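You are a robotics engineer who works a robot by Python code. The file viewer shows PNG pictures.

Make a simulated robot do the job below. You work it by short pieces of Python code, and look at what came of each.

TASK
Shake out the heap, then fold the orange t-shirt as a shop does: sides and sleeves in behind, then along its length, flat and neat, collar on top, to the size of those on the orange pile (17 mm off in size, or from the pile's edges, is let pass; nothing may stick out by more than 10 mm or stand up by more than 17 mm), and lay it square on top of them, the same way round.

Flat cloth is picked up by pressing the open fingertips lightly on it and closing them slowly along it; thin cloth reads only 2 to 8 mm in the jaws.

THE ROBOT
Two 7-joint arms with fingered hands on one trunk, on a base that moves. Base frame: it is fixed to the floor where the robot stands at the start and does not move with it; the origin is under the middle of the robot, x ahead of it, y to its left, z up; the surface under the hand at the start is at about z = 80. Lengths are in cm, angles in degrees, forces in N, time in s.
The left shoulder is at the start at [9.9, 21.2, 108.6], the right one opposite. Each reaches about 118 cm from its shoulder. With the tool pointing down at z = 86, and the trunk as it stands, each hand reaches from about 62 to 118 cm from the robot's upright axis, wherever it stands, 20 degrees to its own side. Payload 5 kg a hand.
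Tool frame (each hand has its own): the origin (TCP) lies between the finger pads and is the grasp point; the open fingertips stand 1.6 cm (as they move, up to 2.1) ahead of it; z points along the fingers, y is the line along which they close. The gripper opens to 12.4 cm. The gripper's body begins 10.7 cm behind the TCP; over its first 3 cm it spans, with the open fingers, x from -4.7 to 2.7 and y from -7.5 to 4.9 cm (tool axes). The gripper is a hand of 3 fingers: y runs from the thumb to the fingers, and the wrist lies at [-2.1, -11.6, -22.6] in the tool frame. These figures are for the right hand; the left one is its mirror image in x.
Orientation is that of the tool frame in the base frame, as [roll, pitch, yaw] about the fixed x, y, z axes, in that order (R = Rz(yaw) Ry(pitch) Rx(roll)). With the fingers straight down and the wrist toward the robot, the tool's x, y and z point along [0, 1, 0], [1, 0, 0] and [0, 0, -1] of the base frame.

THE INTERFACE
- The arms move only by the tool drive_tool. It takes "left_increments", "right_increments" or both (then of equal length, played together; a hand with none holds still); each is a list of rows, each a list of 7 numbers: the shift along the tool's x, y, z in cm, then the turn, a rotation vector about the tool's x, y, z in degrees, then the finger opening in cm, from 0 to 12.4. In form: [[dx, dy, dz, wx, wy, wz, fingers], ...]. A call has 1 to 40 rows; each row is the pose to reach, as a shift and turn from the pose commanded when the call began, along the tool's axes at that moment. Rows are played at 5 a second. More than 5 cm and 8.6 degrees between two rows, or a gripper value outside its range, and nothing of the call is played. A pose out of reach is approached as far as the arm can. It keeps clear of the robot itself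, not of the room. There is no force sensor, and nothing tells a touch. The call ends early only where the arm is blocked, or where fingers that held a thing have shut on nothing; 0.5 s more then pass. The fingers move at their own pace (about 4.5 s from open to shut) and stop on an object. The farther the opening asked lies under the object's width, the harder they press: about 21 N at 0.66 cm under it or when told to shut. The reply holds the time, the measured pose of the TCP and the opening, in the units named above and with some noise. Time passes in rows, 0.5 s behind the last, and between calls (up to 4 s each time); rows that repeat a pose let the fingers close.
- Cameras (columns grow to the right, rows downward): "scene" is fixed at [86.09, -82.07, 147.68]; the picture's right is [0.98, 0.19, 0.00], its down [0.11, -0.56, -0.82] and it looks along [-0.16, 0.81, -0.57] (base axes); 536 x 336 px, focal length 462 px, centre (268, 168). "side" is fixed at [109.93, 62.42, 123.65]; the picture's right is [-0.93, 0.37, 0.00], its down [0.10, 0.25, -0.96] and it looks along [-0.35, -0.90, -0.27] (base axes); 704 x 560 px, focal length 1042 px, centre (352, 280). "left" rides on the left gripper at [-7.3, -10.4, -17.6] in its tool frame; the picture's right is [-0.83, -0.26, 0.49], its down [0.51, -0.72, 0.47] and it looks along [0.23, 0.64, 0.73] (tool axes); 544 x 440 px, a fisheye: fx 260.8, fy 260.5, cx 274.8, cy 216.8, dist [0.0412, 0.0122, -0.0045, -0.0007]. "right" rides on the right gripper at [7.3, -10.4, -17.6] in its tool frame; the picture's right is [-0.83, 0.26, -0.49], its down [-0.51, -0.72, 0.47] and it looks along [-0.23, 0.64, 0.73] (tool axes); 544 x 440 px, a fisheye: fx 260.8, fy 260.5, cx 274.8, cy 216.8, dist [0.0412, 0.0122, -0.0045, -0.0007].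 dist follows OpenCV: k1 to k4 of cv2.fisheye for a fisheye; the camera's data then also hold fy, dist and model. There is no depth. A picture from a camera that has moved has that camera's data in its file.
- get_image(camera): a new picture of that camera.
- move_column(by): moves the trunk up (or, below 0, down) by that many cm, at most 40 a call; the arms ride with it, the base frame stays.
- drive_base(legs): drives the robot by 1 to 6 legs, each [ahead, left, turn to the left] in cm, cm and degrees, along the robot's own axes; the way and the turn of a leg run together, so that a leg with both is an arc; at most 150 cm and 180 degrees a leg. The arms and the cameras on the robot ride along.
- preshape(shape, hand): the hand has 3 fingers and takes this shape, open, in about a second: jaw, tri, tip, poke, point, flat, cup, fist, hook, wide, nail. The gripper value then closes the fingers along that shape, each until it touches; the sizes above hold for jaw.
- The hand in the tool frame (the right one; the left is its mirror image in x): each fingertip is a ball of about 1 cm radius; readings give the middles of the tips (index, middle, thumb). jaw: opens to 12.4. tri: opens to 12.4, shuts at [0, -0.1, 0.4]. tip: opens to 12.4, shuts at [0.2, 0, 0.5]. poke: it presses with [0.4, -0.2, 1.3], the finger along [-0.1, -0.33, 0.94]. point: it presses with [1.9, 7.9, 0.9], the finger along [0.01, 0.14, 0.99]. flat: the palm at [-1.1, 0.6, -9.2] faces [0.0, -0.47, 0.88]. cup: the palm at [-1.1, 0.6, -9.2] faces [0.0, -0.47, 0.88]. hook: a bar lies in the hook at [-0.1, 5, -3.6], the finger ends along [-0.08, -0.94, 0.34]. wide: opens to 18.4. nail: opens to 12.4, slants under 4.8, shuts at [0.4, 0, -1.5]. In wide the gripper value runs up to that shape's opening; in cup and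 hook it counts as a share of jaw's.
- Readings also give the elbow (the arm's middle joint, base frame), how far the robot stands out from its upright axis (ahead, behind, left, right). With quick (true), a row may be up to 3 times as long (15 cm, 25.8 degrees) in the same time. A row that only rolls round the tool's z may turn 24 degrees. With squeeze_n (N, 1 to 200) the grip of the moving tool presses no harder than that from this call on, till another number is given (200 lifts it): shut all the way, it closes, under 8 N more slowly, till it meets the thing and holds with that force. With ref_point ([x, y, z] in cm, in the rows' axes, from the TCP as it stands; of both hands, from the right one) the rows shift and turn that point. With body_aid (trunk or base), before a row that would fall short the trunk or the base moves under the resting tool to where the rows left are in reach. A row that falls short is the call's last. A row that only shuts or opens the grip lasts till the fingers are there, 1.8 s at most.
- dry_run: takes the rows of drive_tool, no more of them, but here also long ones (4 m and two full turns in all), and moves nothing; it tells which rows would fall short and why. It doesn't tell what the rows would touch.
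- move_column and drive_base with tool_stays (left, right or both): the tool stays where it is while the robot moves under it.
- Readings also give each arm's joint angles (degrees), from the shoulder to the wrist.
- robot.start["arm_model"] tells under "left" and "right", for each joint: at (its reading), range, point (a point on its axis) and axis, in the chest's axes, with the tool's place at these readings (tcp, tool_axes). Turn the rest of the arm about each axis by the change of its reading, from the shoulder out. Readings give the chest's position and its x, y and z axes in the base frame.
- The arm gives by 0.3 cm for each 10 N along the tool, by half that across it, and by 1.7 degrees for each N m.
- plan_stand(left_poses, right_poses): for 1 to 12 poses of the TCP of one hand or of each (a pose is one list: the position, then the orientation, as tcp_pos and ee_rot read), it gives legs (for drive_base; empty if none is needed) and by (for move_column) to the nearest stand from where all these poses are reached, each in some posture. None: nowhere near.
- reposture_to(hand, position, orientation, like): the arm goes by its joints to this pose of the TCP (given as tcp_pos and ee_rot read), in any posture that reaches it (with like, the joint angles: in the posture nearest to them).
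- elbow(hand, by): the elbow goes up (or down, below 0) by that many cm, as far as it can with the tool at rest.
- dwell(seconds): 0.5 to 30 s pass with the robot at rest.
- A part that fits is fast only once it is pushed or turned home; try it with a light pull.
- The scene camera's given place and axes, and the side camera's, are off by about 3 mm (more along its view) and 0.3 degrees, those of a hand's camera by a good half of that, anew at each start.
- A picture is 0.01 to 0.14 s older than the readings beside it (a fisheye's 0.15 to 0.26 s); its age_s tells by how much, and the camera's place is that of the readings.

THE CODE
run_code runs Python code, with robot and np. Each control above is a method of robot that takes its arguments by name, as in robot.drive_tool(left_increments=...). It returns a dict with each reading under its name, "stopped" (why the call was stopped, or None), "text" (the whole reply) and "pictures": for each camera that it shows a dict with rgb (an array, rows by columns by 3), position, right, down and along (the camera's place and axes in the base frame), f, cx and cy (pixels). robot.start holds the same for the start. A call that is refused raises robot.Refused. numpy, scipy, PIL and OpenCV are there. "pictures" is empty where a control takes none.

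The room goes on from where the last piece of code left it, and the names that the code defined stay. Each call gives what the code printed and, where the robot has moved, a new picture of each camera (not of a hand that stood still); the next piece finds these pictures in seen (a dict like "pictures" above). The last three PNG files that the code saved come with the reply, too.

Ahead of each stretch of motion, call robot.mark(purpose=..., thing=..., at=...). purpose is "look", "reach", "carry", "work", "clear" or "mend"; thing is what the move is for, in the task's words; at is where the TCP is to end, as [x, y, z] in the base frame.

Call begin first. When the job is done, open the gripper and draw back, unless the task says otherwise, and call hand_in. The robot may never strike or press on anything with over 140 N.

Request:
begin()

```text
The code runs in /workdir/runs/start0.
time: 0.0
left_tcp_pos: [76.07, 17.94, 107.47]
left_ee_rot: [179.8, 0.1, 90.0]
left_finger_gap: 12.39
left_shape: jaw
left_fingertips: [[-0.86, 7.1, 0.42], [1.6, 7.16, 0.56], [-0.02, -7.2, 0.26]]
left_joint angles: [125.5, 47.4, -61.6, 110.3, 66.5, -97.0, 55.1]
left_elbow: [44.59, 54.3, 109.9]
right_tcp_pos: [55.22, -41.67, 111.38]
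right_ee_rot: [179.8, -0.4, 89.7]
right_finger_gap: 12.37
right_shape: jaw
right_fingertips: [[0.86, 7.12, 0.43], [-1.56, 7.24, 0.44], [0.02, -7.18, 0.17]]
right_joint angles: [41.7, 94.5, 29.3, 126.6, 91.7, -85.7, 39.3]
right_elbow: [12.48, -68.68, 114.3]
trunk travel left (down, up): [-27.4, 28.9]
robot x, y, heading: [-0.09, -0.09, -0.1]
stands out: [86.0, 30.0, 64.0, 77.0]
chest position: [8.29, -0.01, 109.74]
chest axes: [[0.8071, 0.0, -0.5904], [-0.0001, 1.0, 0.0], [0.5904, 0.0, 0.8071]]
at 0 s; pictures: scene, right, left, side
```

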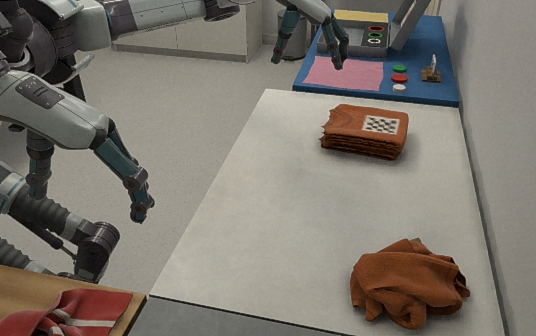

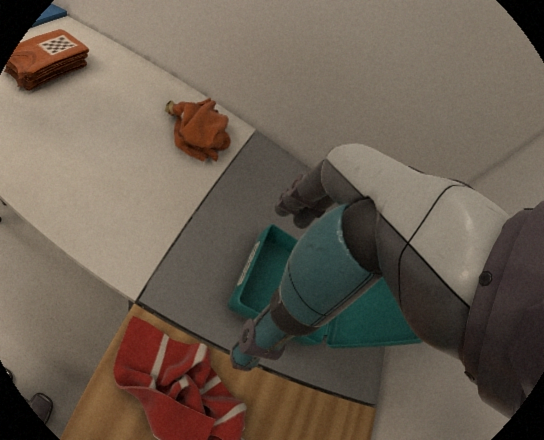

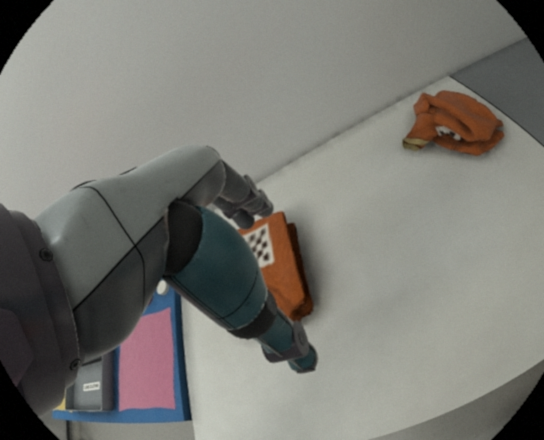

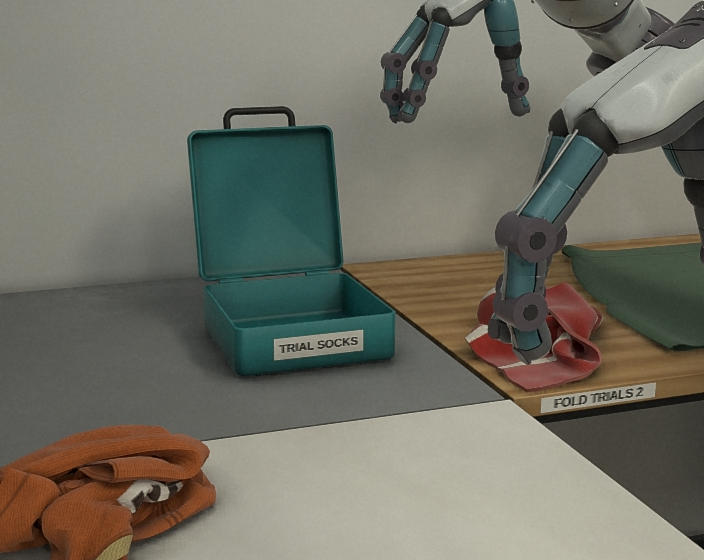

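```python
import cv2, json
from PIL import Image
print(robot.start.keys())
for k,v in robot.start['pictures'].items():
    print(k,{a:(b if a!='rgb' else b.shape) for a,b in v.items()})
print(robot.start['arm_model'])
print(robot.start['text'])
P0=robot.start['pictures']
def up(p,name,box=None,s=3):
    im=p['rgb'] if isinstance(p,dict) else p
    if box: im=im[box[1]:box[3],box[0]:box[2]]
    im=cv2.resize(im,None,fx=s,fy=s,interpolation=cv2.INTER_CUBIC)
    Image.fromarray(im).save(name)
up(P0['scene'],'a.png',s=3)
up(P0['scene'],'b.png',(300,80,440,180),s=8)
up(P0['scene'],'c.png',(330,220,500,336),s=7)
```

```text
dict_keys(['stopped', 'text', 'time', 'left_tcp_pos', 'left_ee_rot', 'left_finger_gap', 'left_shape', 'left_fingertips', 'left_joint angles', 'left_elbow', 'right_tcp_pos', 'right_ee_rot', 'right_finger_gap', 'right_shape', 'right_fingertips', 'right_joint angles', 'right_elbow', 'trunk travel left (down, up)', 'robot x, y, heading', 'stands out', 'chest position', 'chest axes', 'pictures', 'arm_model'])
scene {'position': array([ 86.09, -82.07, 147.68]), 'right': array([0.9819, 0.1893, 0.    ]), 'down': array([ 0.1078, -0.5592, -0.822 ]), 'along': array([-0.1556,  0.8072, -0.5694]), 'f': 461.6, 'cx': 268.0, 'cy': 168.0, 'age_s': 0.058, 'rgb': (336, 536, 3)}
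right {'position': array([ 44.75, -34.45, 128.96]), 'right': array([ 0.2558, -0.8342,  0.4885]), 'down': array([-0.7231, -0.5004, -0.4761]), 'along': array([ 0.6417, -0.2314, -0.7312]), 'f': 260.8, 'cx': 274.8, 'cy': 216.8, 'fy': 260.5, 'dist': array([ 0.0412,  0.0122, -0.0045, -0.0007]), 'model': 'fisheye', 'age_s': 0.211, 'rgb': (440, 544, 3)}
left {'position': array([ 65.49,  10.66, 125.1 ]), 'right': array([-0.2613, -0.831 , -0.4912]), 'down': array([-0.7192,  0.5071, -0.4752]), 'along': array([ 0.6438,  0.2291, -0.73  ]), 'f': 260.8, 'cx': 274.8, 'cy': 216.8, 'fy': 260.5, 'dist': array([ 0.0412,  0.0122, -0.0045, -0.0007]), 'model': 'fisheye', 'age_s': 0.206, 'rgb': (440, 544, 3)}
side {'position': array([109.93,  62.42, 123.65]), 'right': array([-0.9299,  0.3679,  0.    ]), 'down': array([ 0.0986,  0.2492, -0.9634]), 'along': array([-0.3545, -0.8958, -0.268 ]), 'f': 1041.5, 'cx': 352.0, 'cy': 280.0, 'age_s': 0.056, 'rgb': (560, 704, 3)}
{'left': {'at': [125.54, 47.43, -61.57, 110.29, 66.47, -97.05, 55.05], 'range': [[-66.0, 170.0], [-23.0, 147.0], [-147.0, 147.0], [2.0, 144.0], [-164.0, 164.0], [-115.0, 115.0], [-172.0, 172.0]], 'point': [[2.0, 12.79, 0.0], [2.0, 21.17, 0.0], [9.9, 31.74, 5.64], [29.23, 54.27, 21.55], [32.02, 44.51, 32.03], [33.34, 20.08, 49.44], [38.61, 20.08, 47.87]], 'axis': [[0.0, -1.0, 0.0], [-0.5812, 0.0, 0.8137], [-0.5505, -0.7364, -0.3932], [0.7964, -0.3221, -0.5118], [-0.0439, 0.8134, -0.58], [-0.235, -0.5727, -0.7853], [-0.9583, 0.0013, 0.2859]], 'slides': [False, False, False, False, False, False, False], 'tcp': [56.03, 17.92, 38.16], 'tool_axes': [[0.0013, 1.0, -0.0002], [0.805, -0.0009, 0.5933], [0.5933, -0.0009, -0.805]]}, 'right': {'at': [41.69, 94.49, 29.28, 126.63, 91.71, -85.68, 39.32], 'range': [[-66.0, 170.0], [-23.0, 147.0], [-147.0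, 147.0], [2.0, 144.0], [-164.0, 164.0], [-115.0, 115.0], [-172.0, 172.0]], 'point': [[2.0, -12.8, 0.0], [2.0, -21.17, 0.0], [1.25, -35.48, 0.84], [0.68, -68.73, 6.19], [5.38, -62.68, 18.6], [14.19, -43.9, 40.3], [19.46, -43.89, 38.73]], 'axis': [[0.0, -1.0, 0.0], [-0.7467, 0.0, -0.6651], [-0.0521, -0.9969, 0.0585], [-0.9436, 0.0683, 0.324], [0.2935, 0.6255, 0.7229], [0.1814, -0.7789, 0.6003], [0.9581, 0.0022, -0.2866]], 'slides': [False, False, False, False, False, False, False], 'tcp': [36.88, -41.67, 29.02], 'tool_axes': [[0.0003, 1.0, 0.0087], [0.8054, -0.0054, 0.5926], [0.5927, 0.0068, -0.8054]]}}
time: 0.0
left_tcp_pos: [76.07, 17.94, 107.47]
left_ee_rot: [179.8, 0.1, 90.0]
left_finger_gap: 12.39
left_shape: jaw
left_fingertips: [[-0.86, 7.1, 0.42], [1.6, 7.16, 0.56], [-0.02, -7.2, 0.26]]
left_joint angles: [125.5, 47.4, -61.6, 110.3, 66.5, -97.0, 55.1]
left_elbow: [44.59, 54.3, 109.9]
right_tcp_pos: [55.22, -41.67, 111.38]
right_ee_rot: [179.8, -0.4, 89.7]
right_finger_gap: 12.37
right_shape: jaw
right_fingertips: [[0.86, 7.12, 0.43], [-1.56, 7.24, 0.44], [0.02, -7.18, 0.17]]
right_joint angles: [41.7, 94.5, 29.3, 126.6, 91.7, -85.7, 39.3]
right_elbow: [12.48, -68.68, 114.3]
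trunk travel left (down, up): [-27.4, 28.9]
robot x, y, heading: [-0.09, -0.09, -0.1]
stands out: [86.0, 30.0, 64.0, 77.0]
chest position: [8.29, -0.01, 109.74]
chest axes: [[0.8071, 0.0, -0.5904], [-0.0001, 1.0, 0.0], [0.5904, 0.0, 0.8071]]
at 0 s; pictures: a.png, b.png, c.png
```

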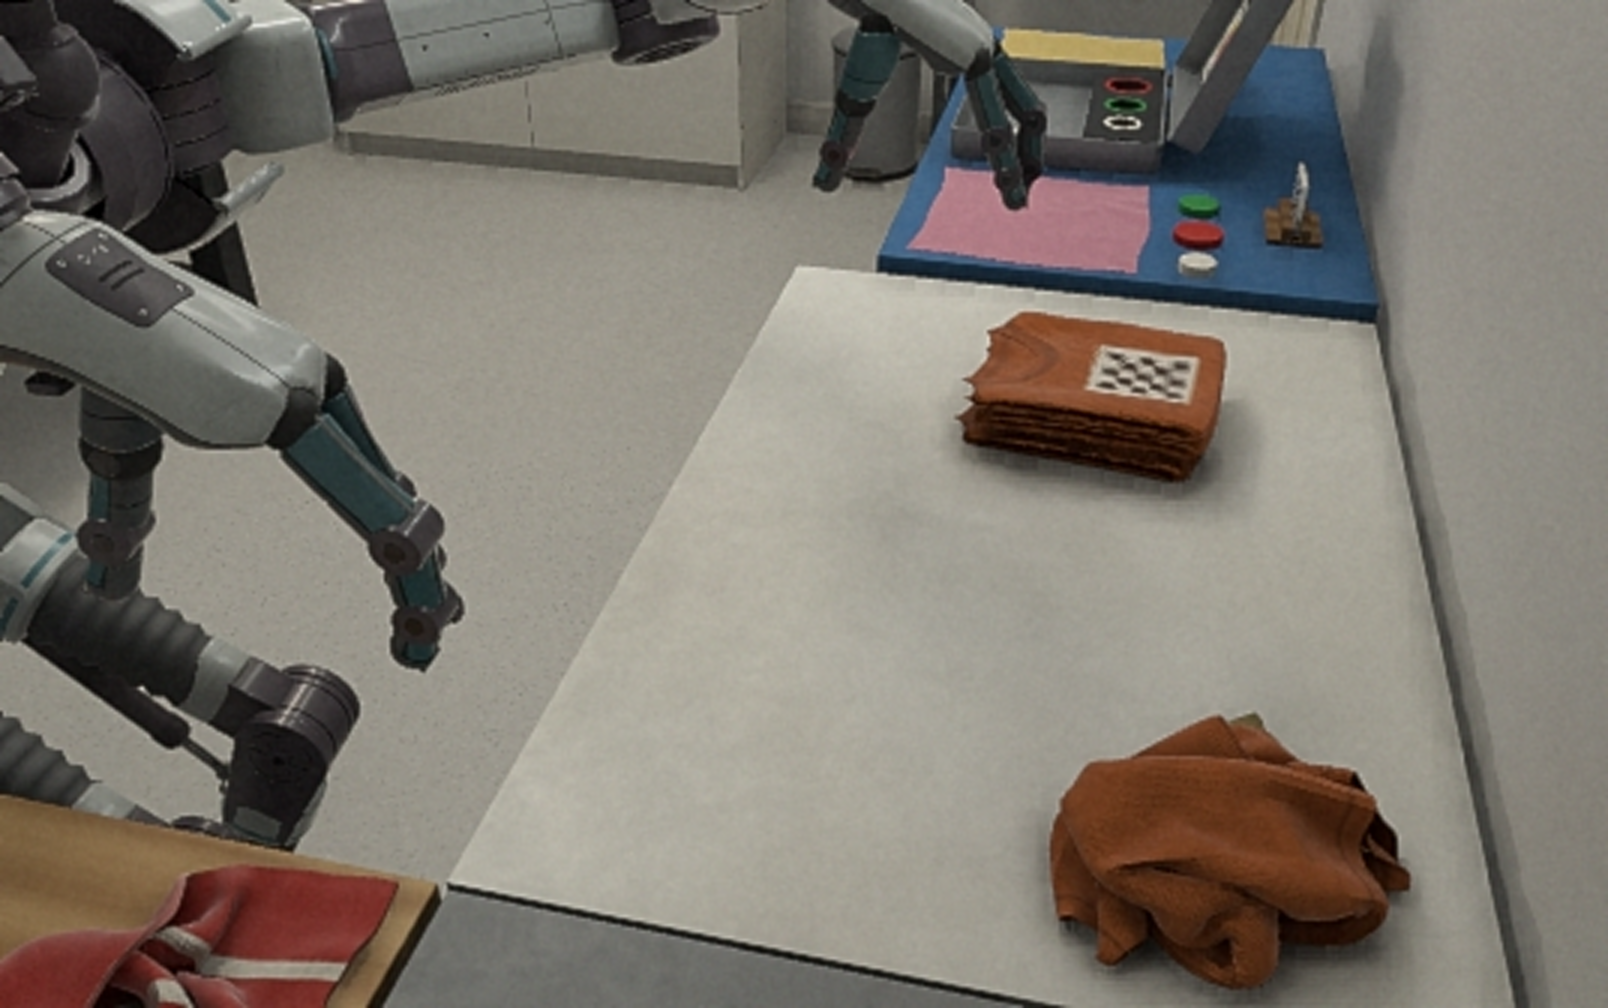

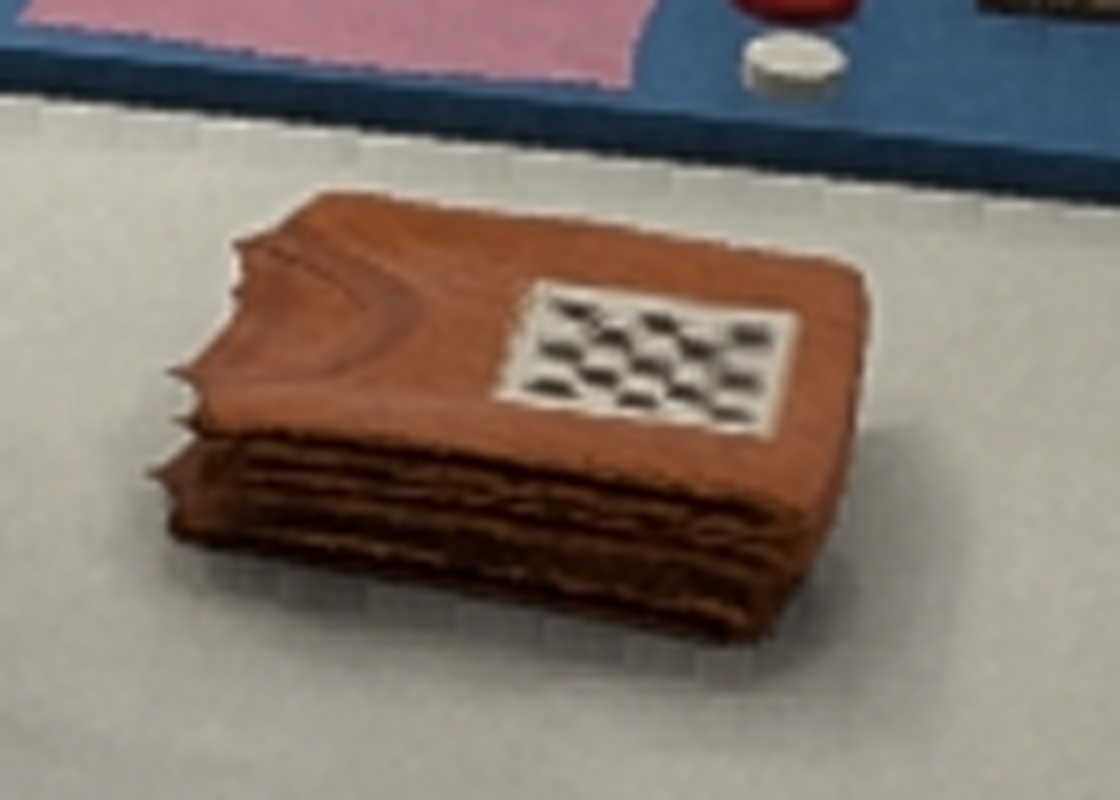

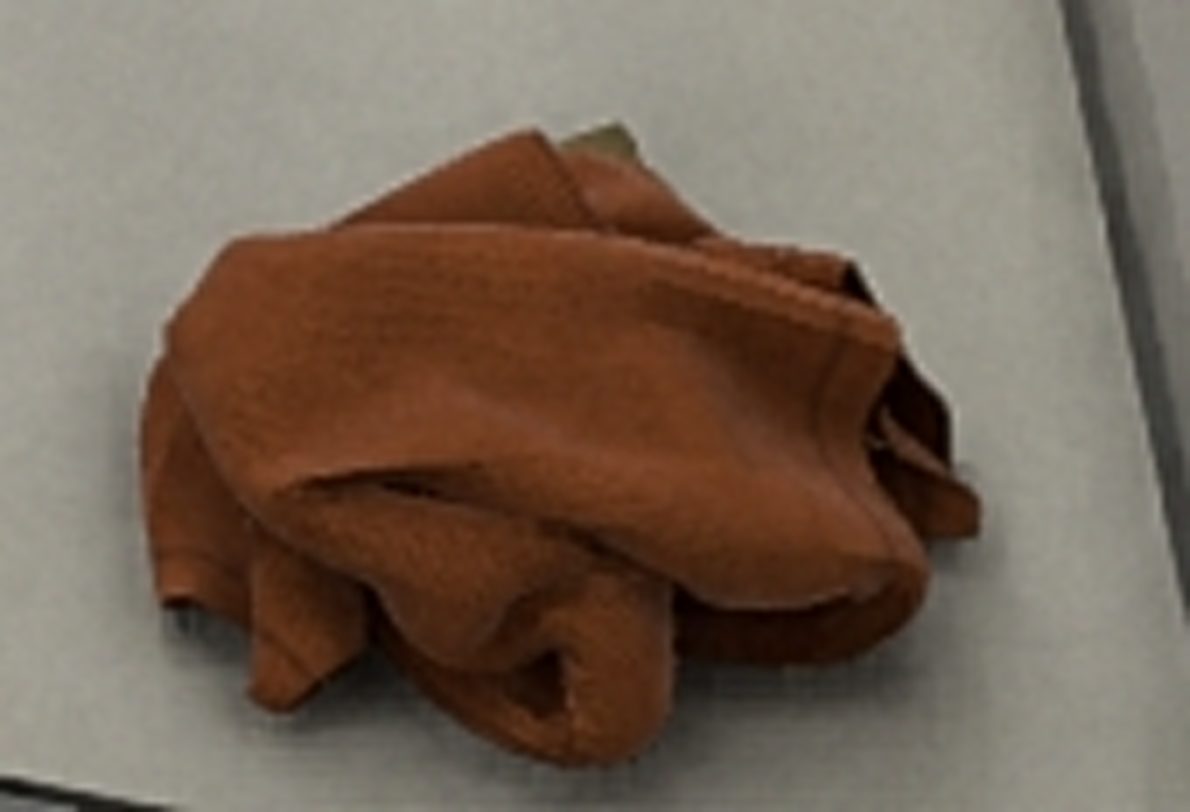

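```python
from scipy.spatial.transform import Rotation as Rot
def ray(p,u,v):
    if p.get('model')=='fisheye':
        K=np.array([[p['f'],0,p['cx']],[0,p['fy'],p['cy']],[0,0,1.]])
        xd=(u-p['cx'])/p['f']; yd=(v-p['cy'])/p['fy']; td=np.hypot(xd,yd); k=p['dist']; t=td
        for _ in range(20):
            f=t*(1+k[0]*t**2+k[1]*t**4+k[2]*t**6+k[3]*t**8)-td
            df=1+3*k[0]*t**2+5*k[1]*t**4+7*k[2]*t**6+9*k[3]*t**8
            t-=f/df
        s=np.sin(t)/td if td>1e-9 else 1
        d=np.array([xd*s,yd*s,np.cos(t)])
    else:
        d=np.array([(u-p['cx'])/p['f'],(v-p['cy'])/p['f'],1])
    d=d[0]*p['right']+d[1]*p['down']+d[2]*p['along']
    return np.array(p['position'],float),d/np.linalg.norm(d)
def onz(p,u,v,z=80):
    o,d=ray(p,u,v); return o+d*(z-o[2])/d[2]
def proj(p,X):
    X=np.asarray(X,float); d=X-p['position']
    x=d@p['right']; y=d@p['down']; z=d@p['along']
    if p.get('model')=='fisheye':
        r=np.hypot(x,y); t=np.arctan2(r,z); k=p['dist']
        td=t*(1+k[0]*t**2+k[1]*t**4+k[2]*t**6+k[3]*t**8); s=td/np.maximum(r,1e-9)
        return np.stack([p['cx']+p['f']*x*s,p['cy']+p['fy']*y*s],-1)
    return np.stack([p['cx']+p['f']*x/z,p['cy']+p['f']*y/z],-1)
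def tri(*obs):
    A=np.zeros((3,3));b=np.zeros(3);R=[]
    for p,u,v in obs:
        o,d=ray(p,u,v);M=np.eye(3)-np.outer(d,d);A+=M;b+=M@o;R.append((o,M))
    X=np.linalg.solve(A,b)
    return X,[round(float(np.linalg.norm(M@(X-o))),2) for o,M in R]
def ortho(p,z=80,xr=(40,125),yr=(-55,70),s=10,name=None,grid=True):
    # picture as the robot sees from above: up=+x, left=+y
    xs=np.arange(xr[1],xr[0],-1/s); ys=np.arange(yr[1],yr[0],-1/s)
    Y,X=np.meshgrid(ys,xs)
    uv=proj(p,np.stack([X,Y,np.full_like(X,z)],-1)).astype(np.float32)
    im=cv2.remap(p['rgb'],uv[...,0],uv[...,1],cv2.INTER_CUBIC)
    if grid:
        ov=im.copy()
        for x in range(int(np.ceil(xr[0]/5))*5,int(xr[1])+1,5):
            r=int((xr[1]-x)*s); cv2.line(ov,(0,r),(im.shape[1],r),(0,255,255) if x%10==0 else (0,150,255),1)
        for y in range(int(np.ceil(yr[0]/5))*5,int(yr[1])+1,5):
            c=int((yr[1]-y)*s); cv2.line(ov,(c,0),(c,im.shape[0]),(0,255,255) if y%10==0 else (0,150,255),1)
        im=cv2.addWeighted(im,.75,ov,.25,0)
        for x in range(int(np.ceil(xr[0]/5))*5,int(xr[1])+1,5):
            cv2.putText(im,str(x),(2,int((xr[1]-x)*s)+4),0,.45,(255,255,0),1)
        for y in range(int(np.ceil(yr[0]/5))*5,int(yr[1])+1,5):
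            cv2.putText(im,str(y),(int((yr[1]-y)*s)-10,12),0,.45,(255,255,0),1)
    if name: Image.fromarray(im).save(name)
    return im
ortho(P0['scene'],name='a.png')
up(P0['side'],'b.png',(0,400,260,560),s=5)
a=cv2.resize(P0['left']['rgb'][70:180,390:520],None,fx=6,fy=6,interpolation=cv2.INTER_CUBIC)
b=cv2.resize(P0['right']['rgb'][70:180,140:270],None,fx=6,fy=6,interpolation=cv2.INTER_CUBIC)
Image.fromarray(np.hstack([a,b])).save('c.png')
print(tri((P0['scene'],149,294),(P0['side'],509,400),(P0['right'],135,301)))
for uv in [(149,294),(266,89),(458,107),(503,335)]: print(onz(P0['scene'],*uv))
```

```text
(array([ 54.01859085, -30.77818889,  80.17103122]), [0.22, 0.37, 0.21])
[ 53.74899084 -30.42110013  80.        ]
[57.94203127 60.33773086 80.        ]
[120.50713487  58.79356004  80.        ]
[116.01740628 -27.31444306  80.        ]
at 0 s; pictures: a.png, b.png, c.png
```

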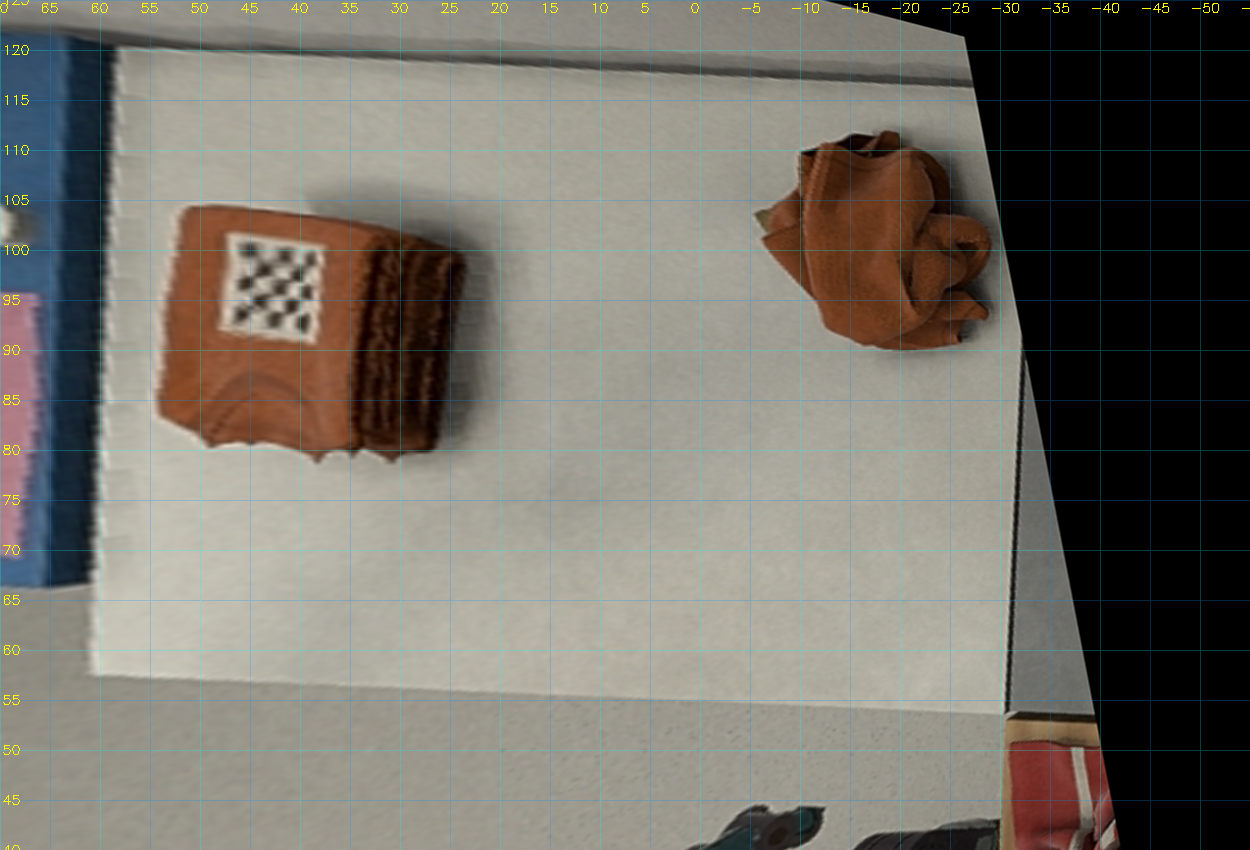

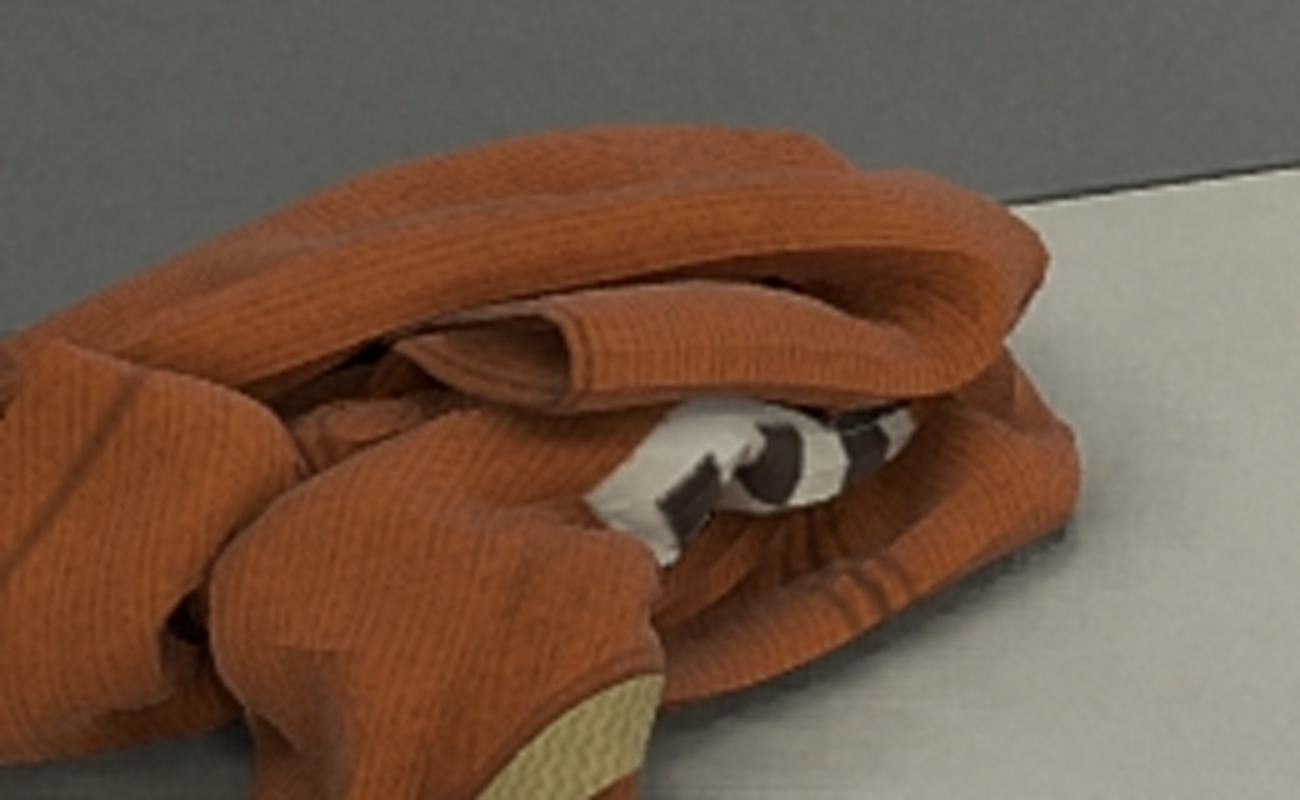

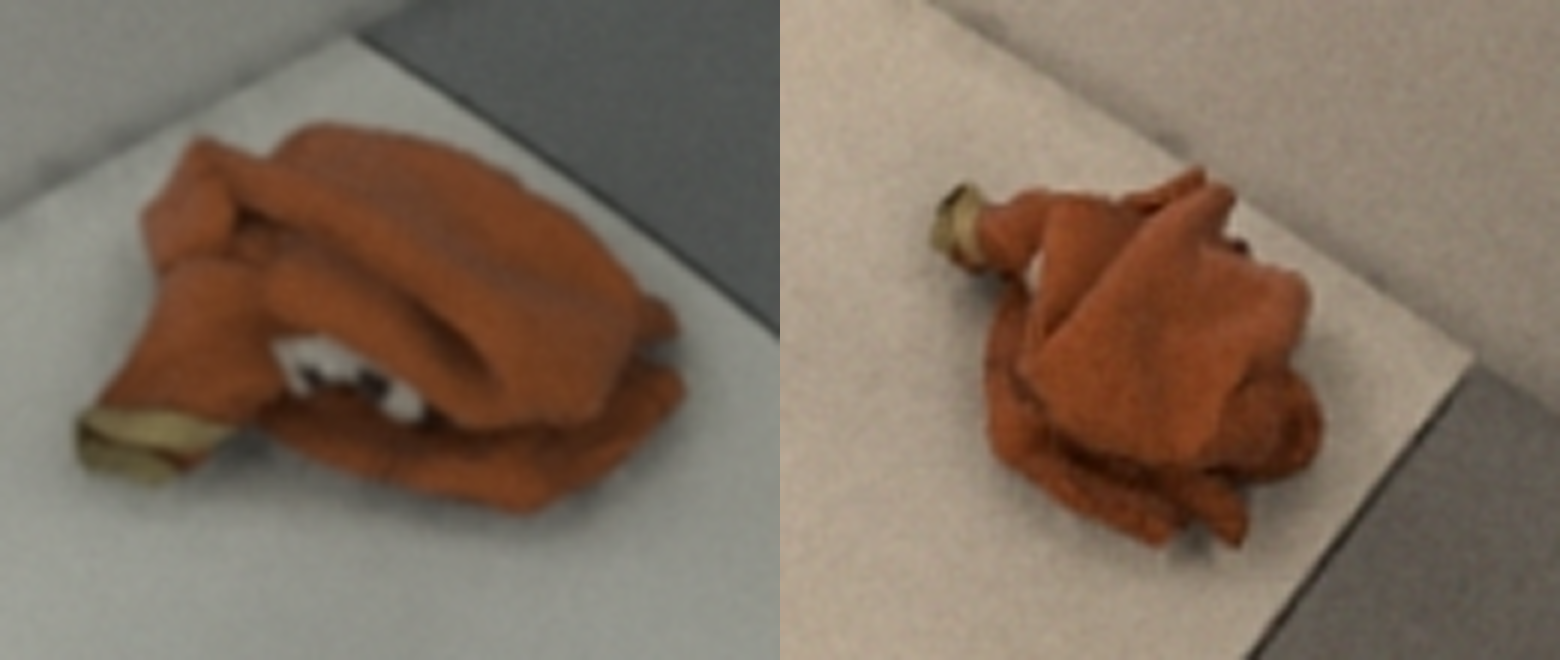

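```python
def grab(c,n=1):
    ps=[robot.get_image(camera=c) for _ in range(n)]
    ps=[q['pictures'][c] for q in ps]
    p=dict(ps[-1]); p['rgb']=np.mean([q['rgb'].astype(float) for q in ps],0).round().astype(np.uint8)
    return p
r=robot.get_image(camera='scene'); print(r.keys(), r['text'])
S0=grab('scene',6);L0=grab('left',6);R0=grab('right',6);D0=grab('side',3)
def zoom(p,box,s,name=None,step=10,gam=1.0):
    im=p['rgb'][box[1]:box[3],box[0]:box[2]]
    if gam!=1: im=(255*(im/255.)**gam).astype(np.uint8)
    im=cv2.resize(im,None,fx=s,fy=s,interpolation=cv2.INTER_CUBIC)
    for u in range((box[0]//step+1)*step,box[2],step):
        c=int((u-box[0]+.5)*s); cv2.line(im,(c,0),(c,8),(0,255,255),1); cv2.putText(im,str(u),(c-12,20),0,.4,(0,255,255),1)
    for v in range((box[1]//step+1)*step,box[3],step):
        c=int((v-box[1]+.5)*s); cv2.line(im,(0,c),(8,c),(0,255,255),1); cv2.putText(im,str(v),(10,c+4),0,.4,(0,255,255),1)
    if name: Image.fromarray(im).save(name)
    return im
zoom(S0,(310,90,420,170),10,'a.png',gam=.7)
zoom(R0,(0,15,100,100),10,'b.png',gam=.7)
zoom(L0,(230,200,330,330),8,'c.png',gam=.7)
```

```text
dict_keys(['stopped', 'text', 'taken', 'pictures']) taken
at 0 s; pictures: a.png, b.png, c.png
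```

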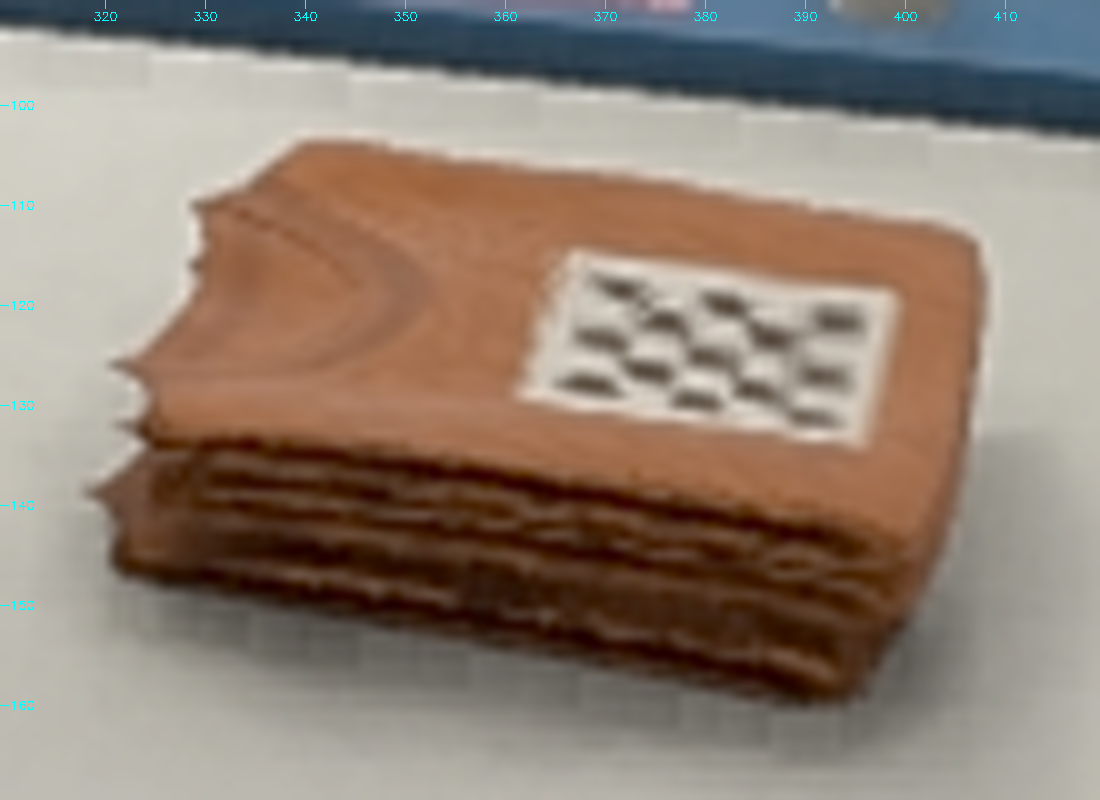

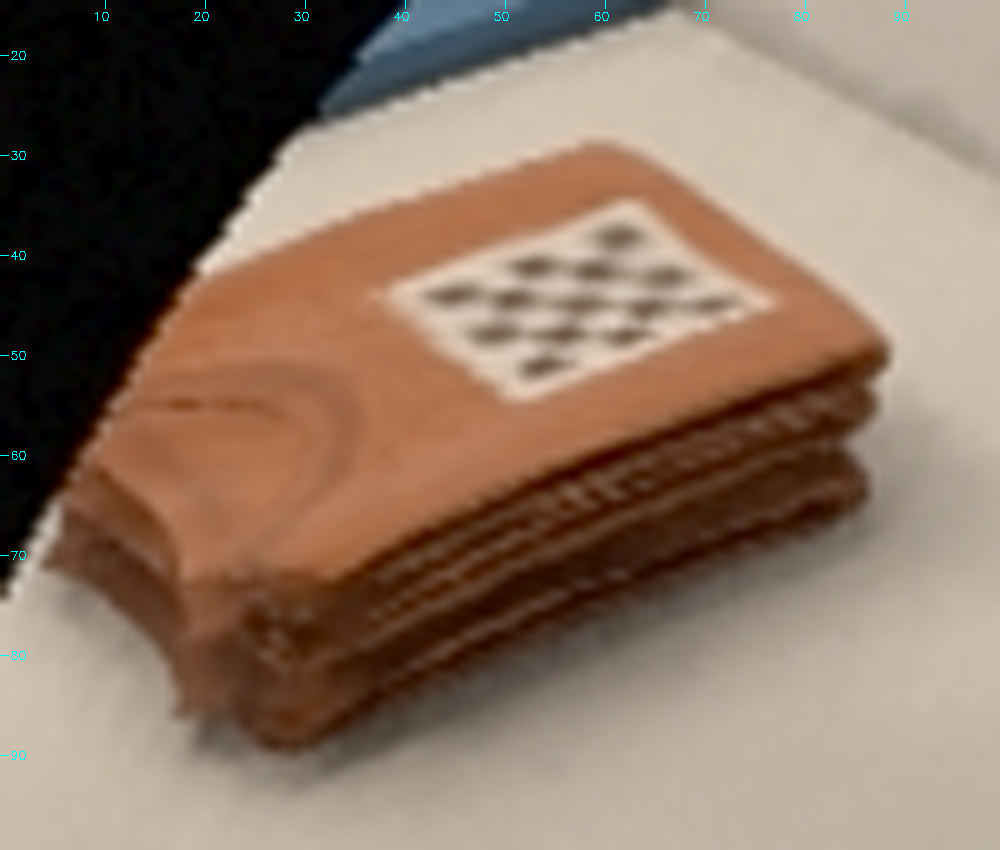

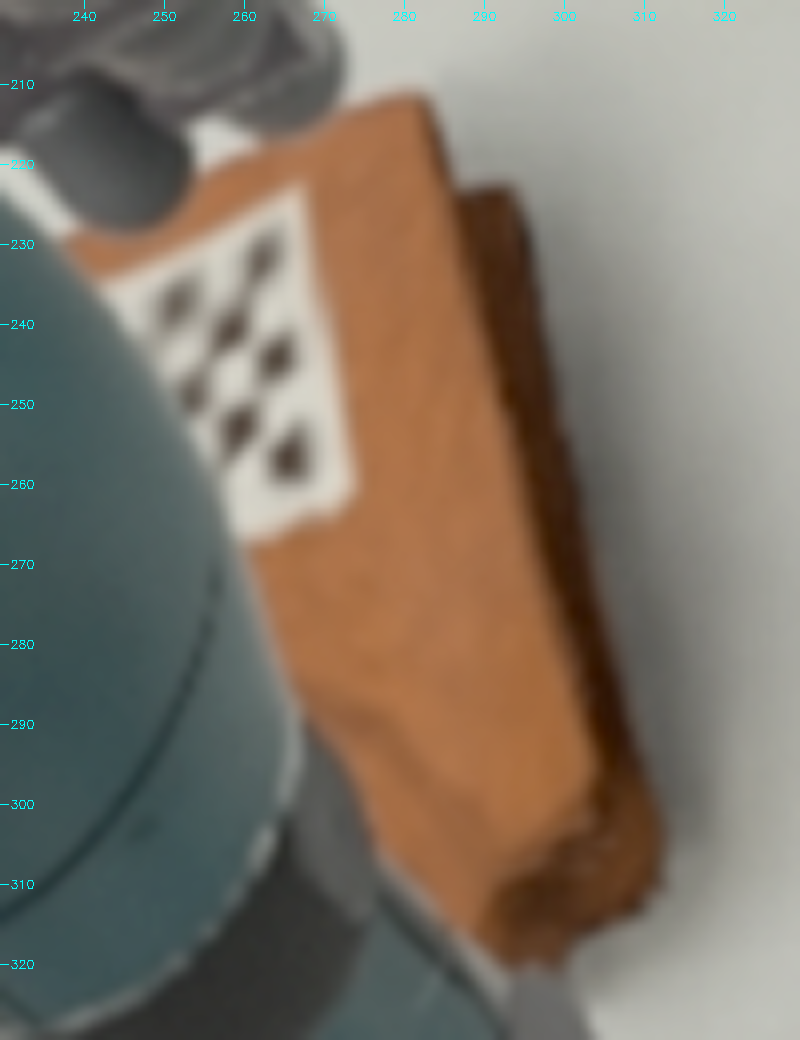

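```python
print(tri((S0,396,133.7),(R0,77.5,45),(L0,267.3,222)))
print(tri((S0,361,129.3),(R0,51.5,54.7),(L0,274,261.5)))
print(tri((S0,399.3,118.6),(R0,63.5,34.3)))
print(tri((S0,366.5,114.4),(R0,37,44)))
print(tri((S0,400,143.5),(R0,88.5,49.5),(L0,283,211)))
print(tri((S0,320.5,126),(R0,17.5,72.5)))
a=ortho(S0,z=85.5,xr=(72,110),yr=(18,52),s=20)
b=ortho(R0,z=85.5,xr=(72,110),yr=(18,52),s=20)
Image.fromarray(np.hstack([a,b])).save('a.png')
```

```text
(array([98.83032885, 24.46483497, 87.27308975]), [0.3, 0.2, 0.11])
(array([90.04181911, 25.65106847, 87.07636318]), [0.17, 0.13, 0.13])
(array([100.04189935,  32.59412891,  87.51562718]), [0.2, 0.2])
(array([91.35016279, 34.33004244, 87.0033999 ]), [0.2, 0.2])
(array([99.76344317, 20.72722075, 86.75000288]), [0.26, 0.11, 0.2])
(array([79.42481184, 26.64505884, 86.42201984]), [0.11, 0.11])
at 0 s; pictures: a.png
```

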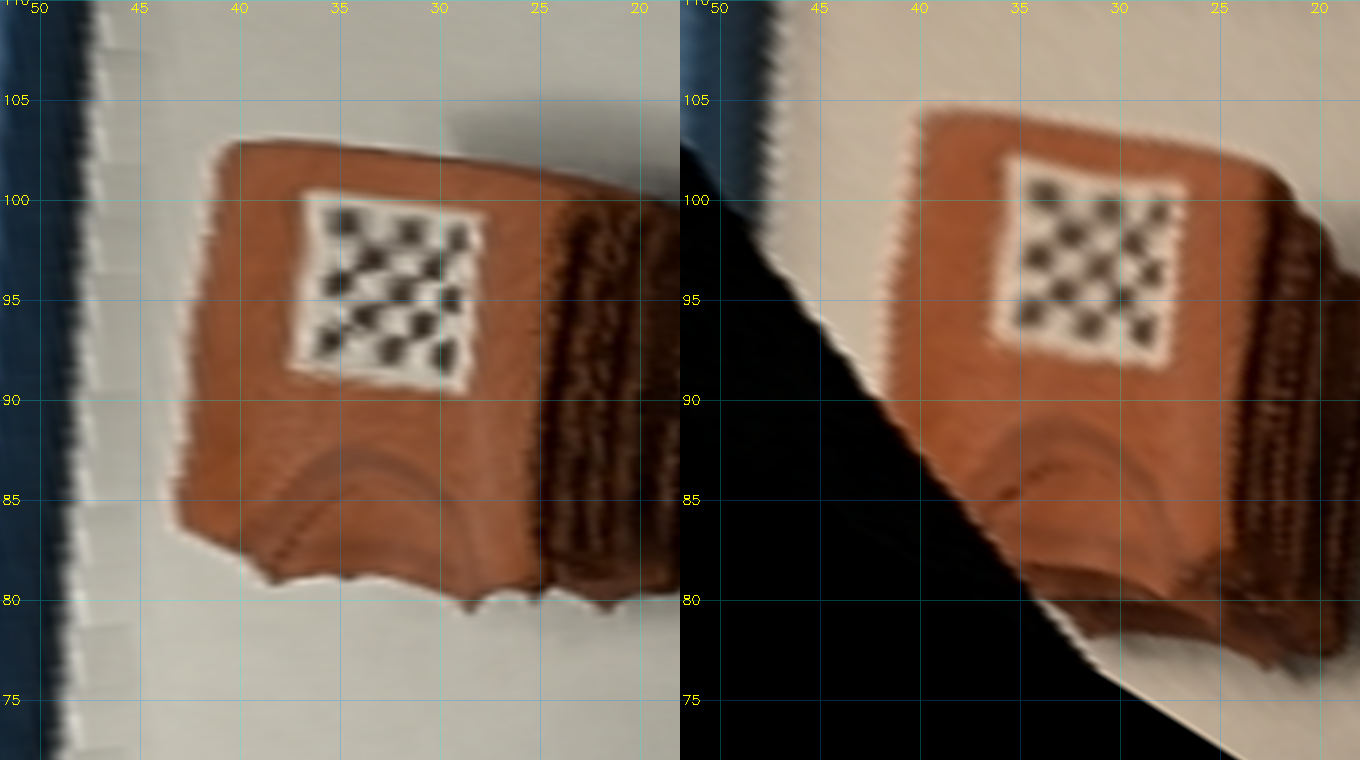

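```python
a=ortho(S0,z=87.1,xr=(72,110),yr=(14,46),s=16)
b=ortho(R0,z=87.1,xr=(72,110),yr=(14,46),s=16)
c=ortho(L0,z=87.1,xr=(72,110),yr=(14,46),s=16)
Image.fromarray(np.hstack([a,b,c])).save('a.png')
a=ortho(R0,z=82,xr=(85,118),yr=(-35,2),s=20)
b=ortho(L0,z=82,xr=(85,118),yr=(-35,2),s=20)
Image.fromarray(np.hstack([a,b])).save('b.png')
zoom(D0,(0,410,230,560),6,'c.png',gam=.7)
```

```text
at 0 s; pictures: a.png, b.png, c.png
```

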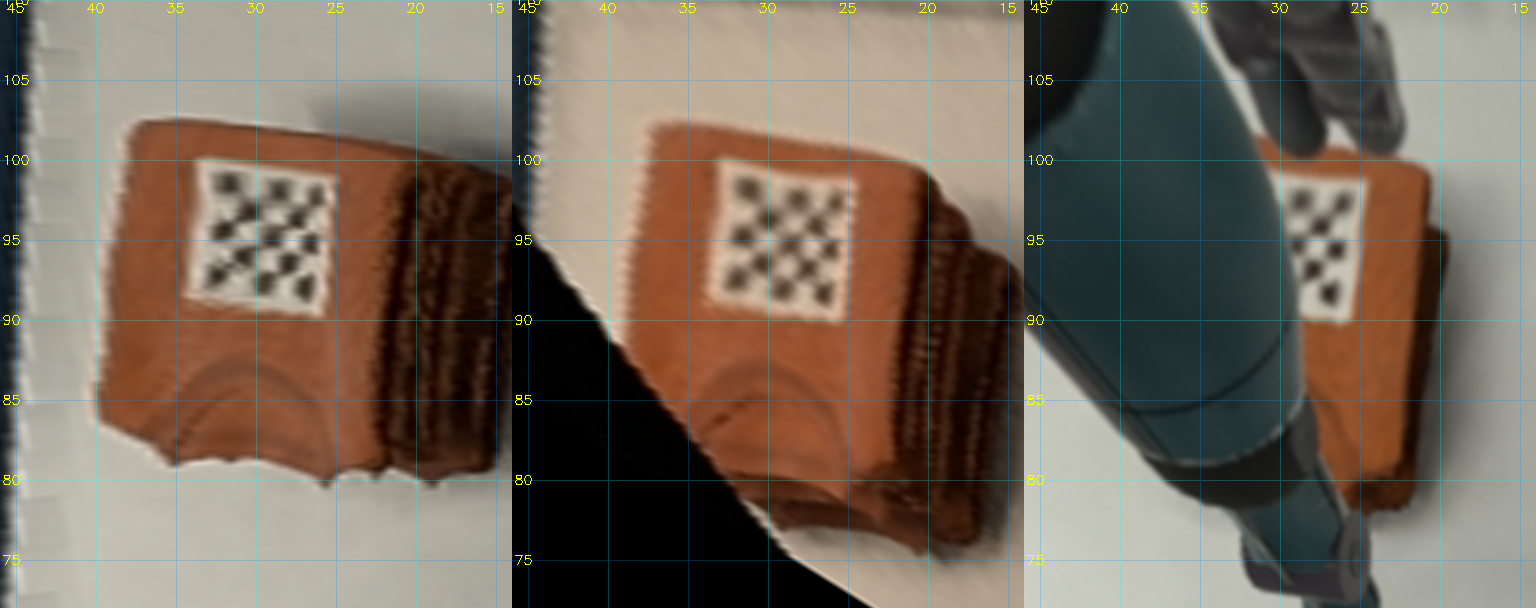

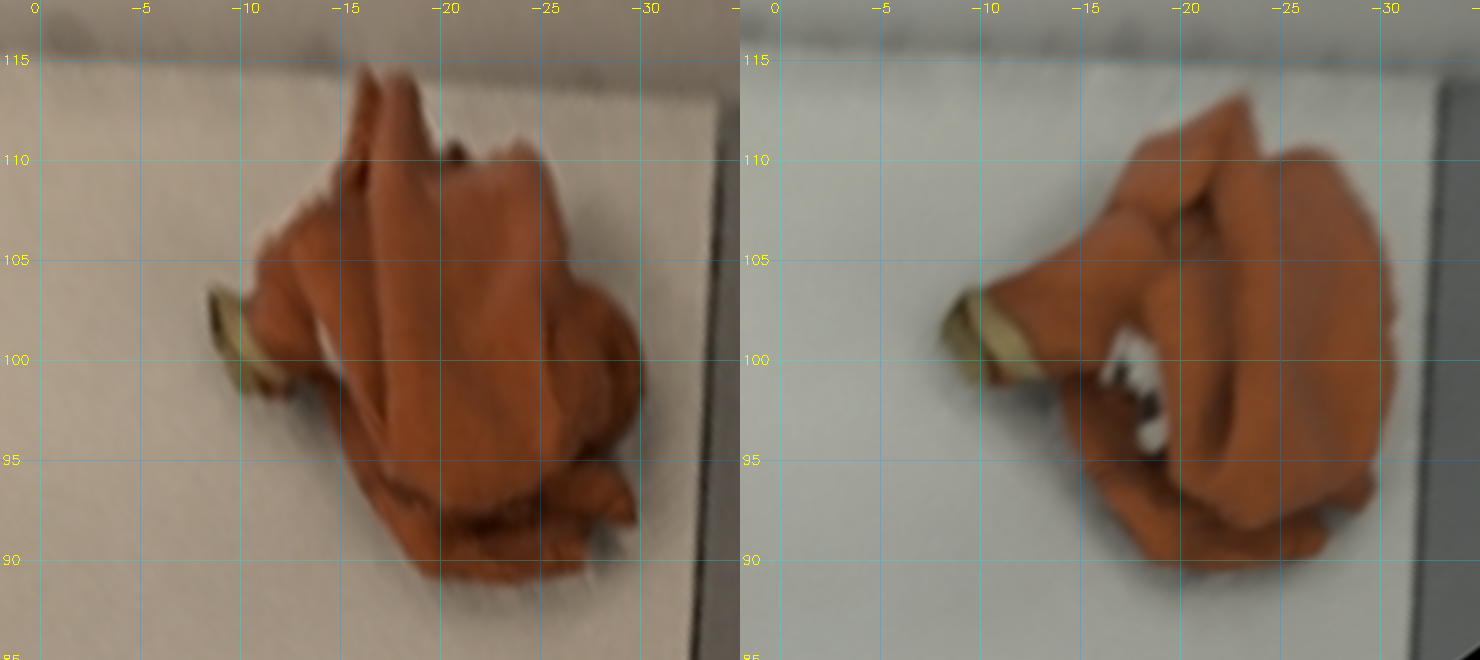

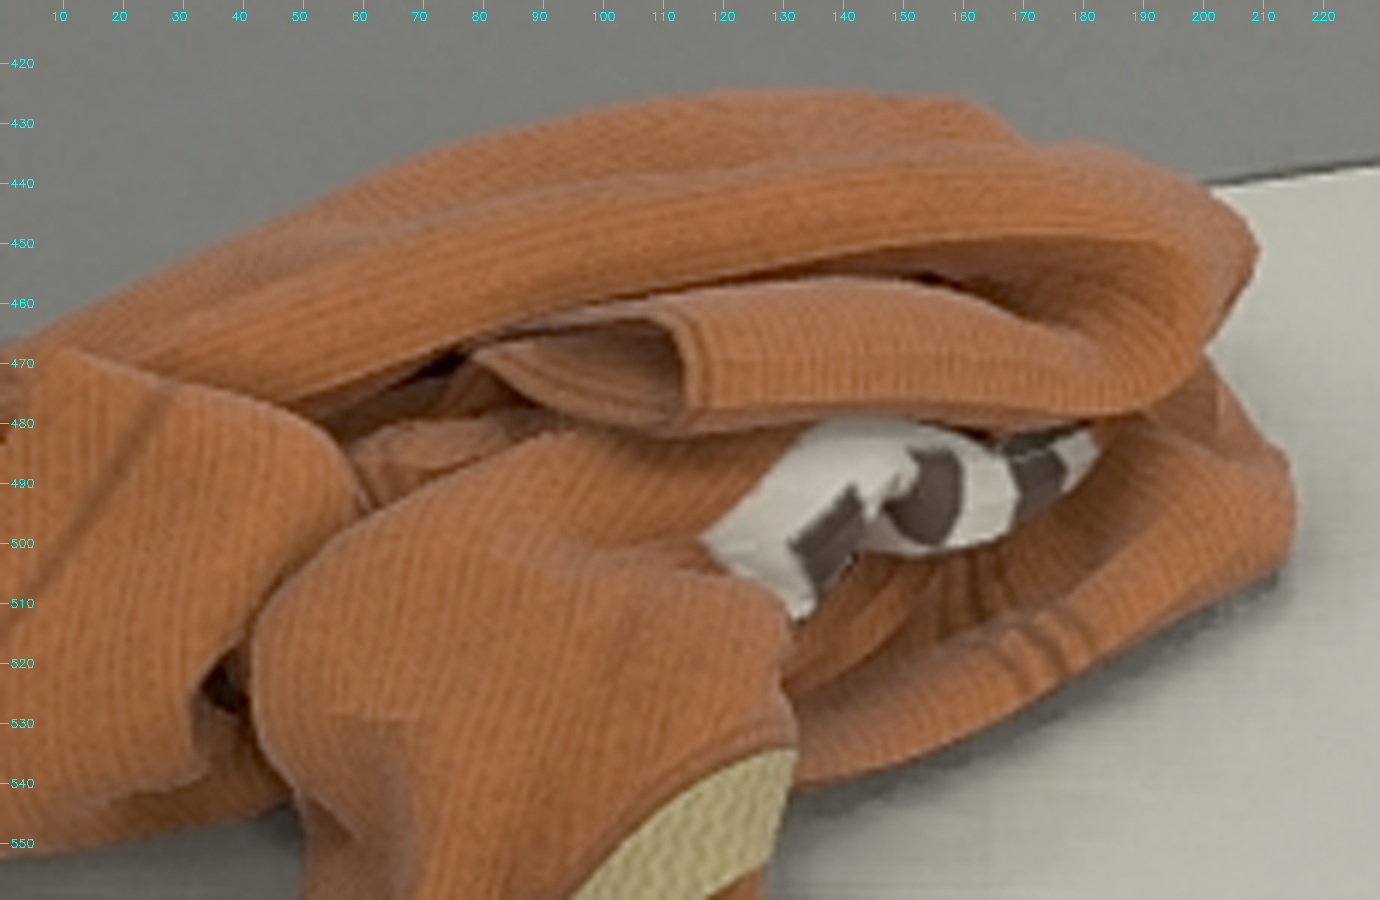

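```python
from scipy.spatial.transform import Slerp, RotationSpline
from scipy.interpolate import PchipInterpolator, CubicSpline
RD=Rot.from_matrix(np.array([[0,1,0],[1,0,0],[0,0,-1]]).T)
def O(yaw=0,tilt=0,lean=0,spin=0):
    # yaw: heading of thumb->fingers; tilt>0: fingers point ahead; lean>0: fingers point to the left; spin about tool z
    return Rot.from_euler('z',yaw,degrees=True)*Rot.from_euler('y',-tilt,degrees=True)*Rot.from_euler('x',lean,degrees=True)*RD*Rot.from_euler('z',spin,degrees=True)
last=robot.start
def meas(h,r=None):
    r=r or last
    return np.array(r[h+'_tcp_pos'],float),Rot.from_euler('xyz',r[h+'_ee_rot'],degrees=True)
cmd={h:[*meas(h),12.4] for h in('left','right')}
def path(h,wps,v=3.6,w=7.0,n=None,ease=True):
    p0,r0,g0=cmd[h]; P=[p0];Rs=[r0];G=[g0]
    for wp in wps:
        wp=list(wp)+[None]*(3-len(wp))
        P.append(P[-1] if wp[0] is None else np.array(wp[0],float));Rs.append(Rs[-1] if wp[1] is None else wp[1]);G.append(G[-1] if wp[2] is None else wp[2])
    P=np.array(P)
    d=[max(np.linalg.norm(P[i+1]-P[i])/v,np.degrees((Rs[i].inv()*Rs[i+1]).magnitude())/w,0.3) for i in range(len(P)-1)]
    T=np.r_[0,np.cumsum(d)]
    fp=PchipInterpolator(T,P);sl=Slerp(T,Rot.concatenate(Rs))
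    N=n or int(np.ceil(T[-1]*1.12+(1.5 if ease else 0)))
    while True:
        s=np.arange(1,N+1)/N
        if ease:
            a=min(.35,2.5/N); vv=1/(1-a)
            s=np.where(s<a,vv*s*s/(2*a),np.where(s>1-a,1-vv*(1-s)**2/(2*a),vv*(s-a/2)))
        t=np.clip(s*T[-1],0,T[-1])
        pp=fp(t);rr=sl(t);gg=np.interp(t,T,G)
        dp=np.linalg.norm(np.diff(np.vstack([p0,pp]),axis=0),axis=1).max()
        ra=Rot.concatenate([r0,rr]);dr=np.degrees((ra[:-1].inv()*ra[1:]).magnitude()).max()
        if (dp<=4.9 and dr<=8.4) or n: break
        N+=1
    return [(pp[i],rr[i],float(gg[i])) for i in range(N)]
def rows(h,ps):
    p0,r0,_=cmd[h]
    return [[*map(float,r0.inv().apply(p-p0)),*map(float,(r0.inv()*r).as_rotvec(degrees=True)),float(np.clip(g,0,18.4))] for p,r,g in ps]
def status(r=None):
    r=r or last
    for h in('left','right'):
        p,q=meas(h,r)
        print(h,p,r[h+'_ee_rot'],'gap',r[h+'_finger_gap'],'err',(p-cmd[h][0]).round(2),round(np.degrees((q.inv()*cmd[h][1]).magnitude()),1),'J',r[h+'_joint angles'],'elb',r[h+'_elbow'])
    print('t',r['time'],'stopped',r['stopped'])
def sync(h):
    p,q=meas(h);cmd[h][0]=p;cmd[h][1]=q
def play(L=None,R=None,quiet=False,**kw):
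    global last
    n=max(len(L or []),len(R or []))
    if L: L=L+[L[-1]]*(n-len(L))
    if R: R=R+[R[-1]]*(n-len(R))
    for i in range(0,n,40):
        a={}
        if L: a['left_increments']=rows('left',L[i:i+40])
        if R: a['right_increments']=rows('right',R[i:i+40])
        last=robot.drive_tool(**a,**kw)
        if L: cmd['left']=list(L[i:i+40][-1])
        if R: cmd['right']=list(R[i:i+40][-1])
        extra=[l for l in last['text'].split('\n') if not l.startswith(('time','left_','right_','trunk travel','robot x','stands out','chest '))]
        if extra: print('TEXT',extra)
        if last['stopped']:
            print('STOPPED',last['stopped']);status()
            for h,x in(('left',L),('right',R)):
                if x: sync(h)
            return False
    if not quiet: status()
    return True
def both(Lw,Rw,**k):
    n=max(len(path('left',Lw,**k)),len(path('right',Rw,**k)))
    k.pop('n',None)
    return path('left',Lw,n=n,**k),path('right',Rw,n=n,**k)
def dry(L=None,R=None):
    a={}
    n=max(len(L or []),len(R or []))
    if L: L=L+[L[-1]]*(n-len(L))
    if R: R=R+[R[-1]]*(n-len(R))
    st=int(np.ceil(n/40))
    if L: a['left_increments']=rows('left',L[::-1][::st][::-1])
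    if R: a['right_increments']=rows('right',R[::-1][::st][::-1])
    r=robot.dry_run(**a);print(r['text']);return r
L=path('left',[([88,4,107],O(-8)),([99,-8,98],O(-15),9)])
print(len(L));r=dry(L=L);print(r.keys())
```

```text
13
every row is in reach
left fingertips at the last pose, as now bent (base frame): [[105.6, -10.7, 97.6], [106.3, -8.3, 97.5], [92.0, -6.2, 97.8]]
dict_keys(['stopped', 'text', 'every row is in reach', 'left fingertips at the last pose, as now bent (base frame)', 'pictures'])
at 0 s; pictures: scene, side
```

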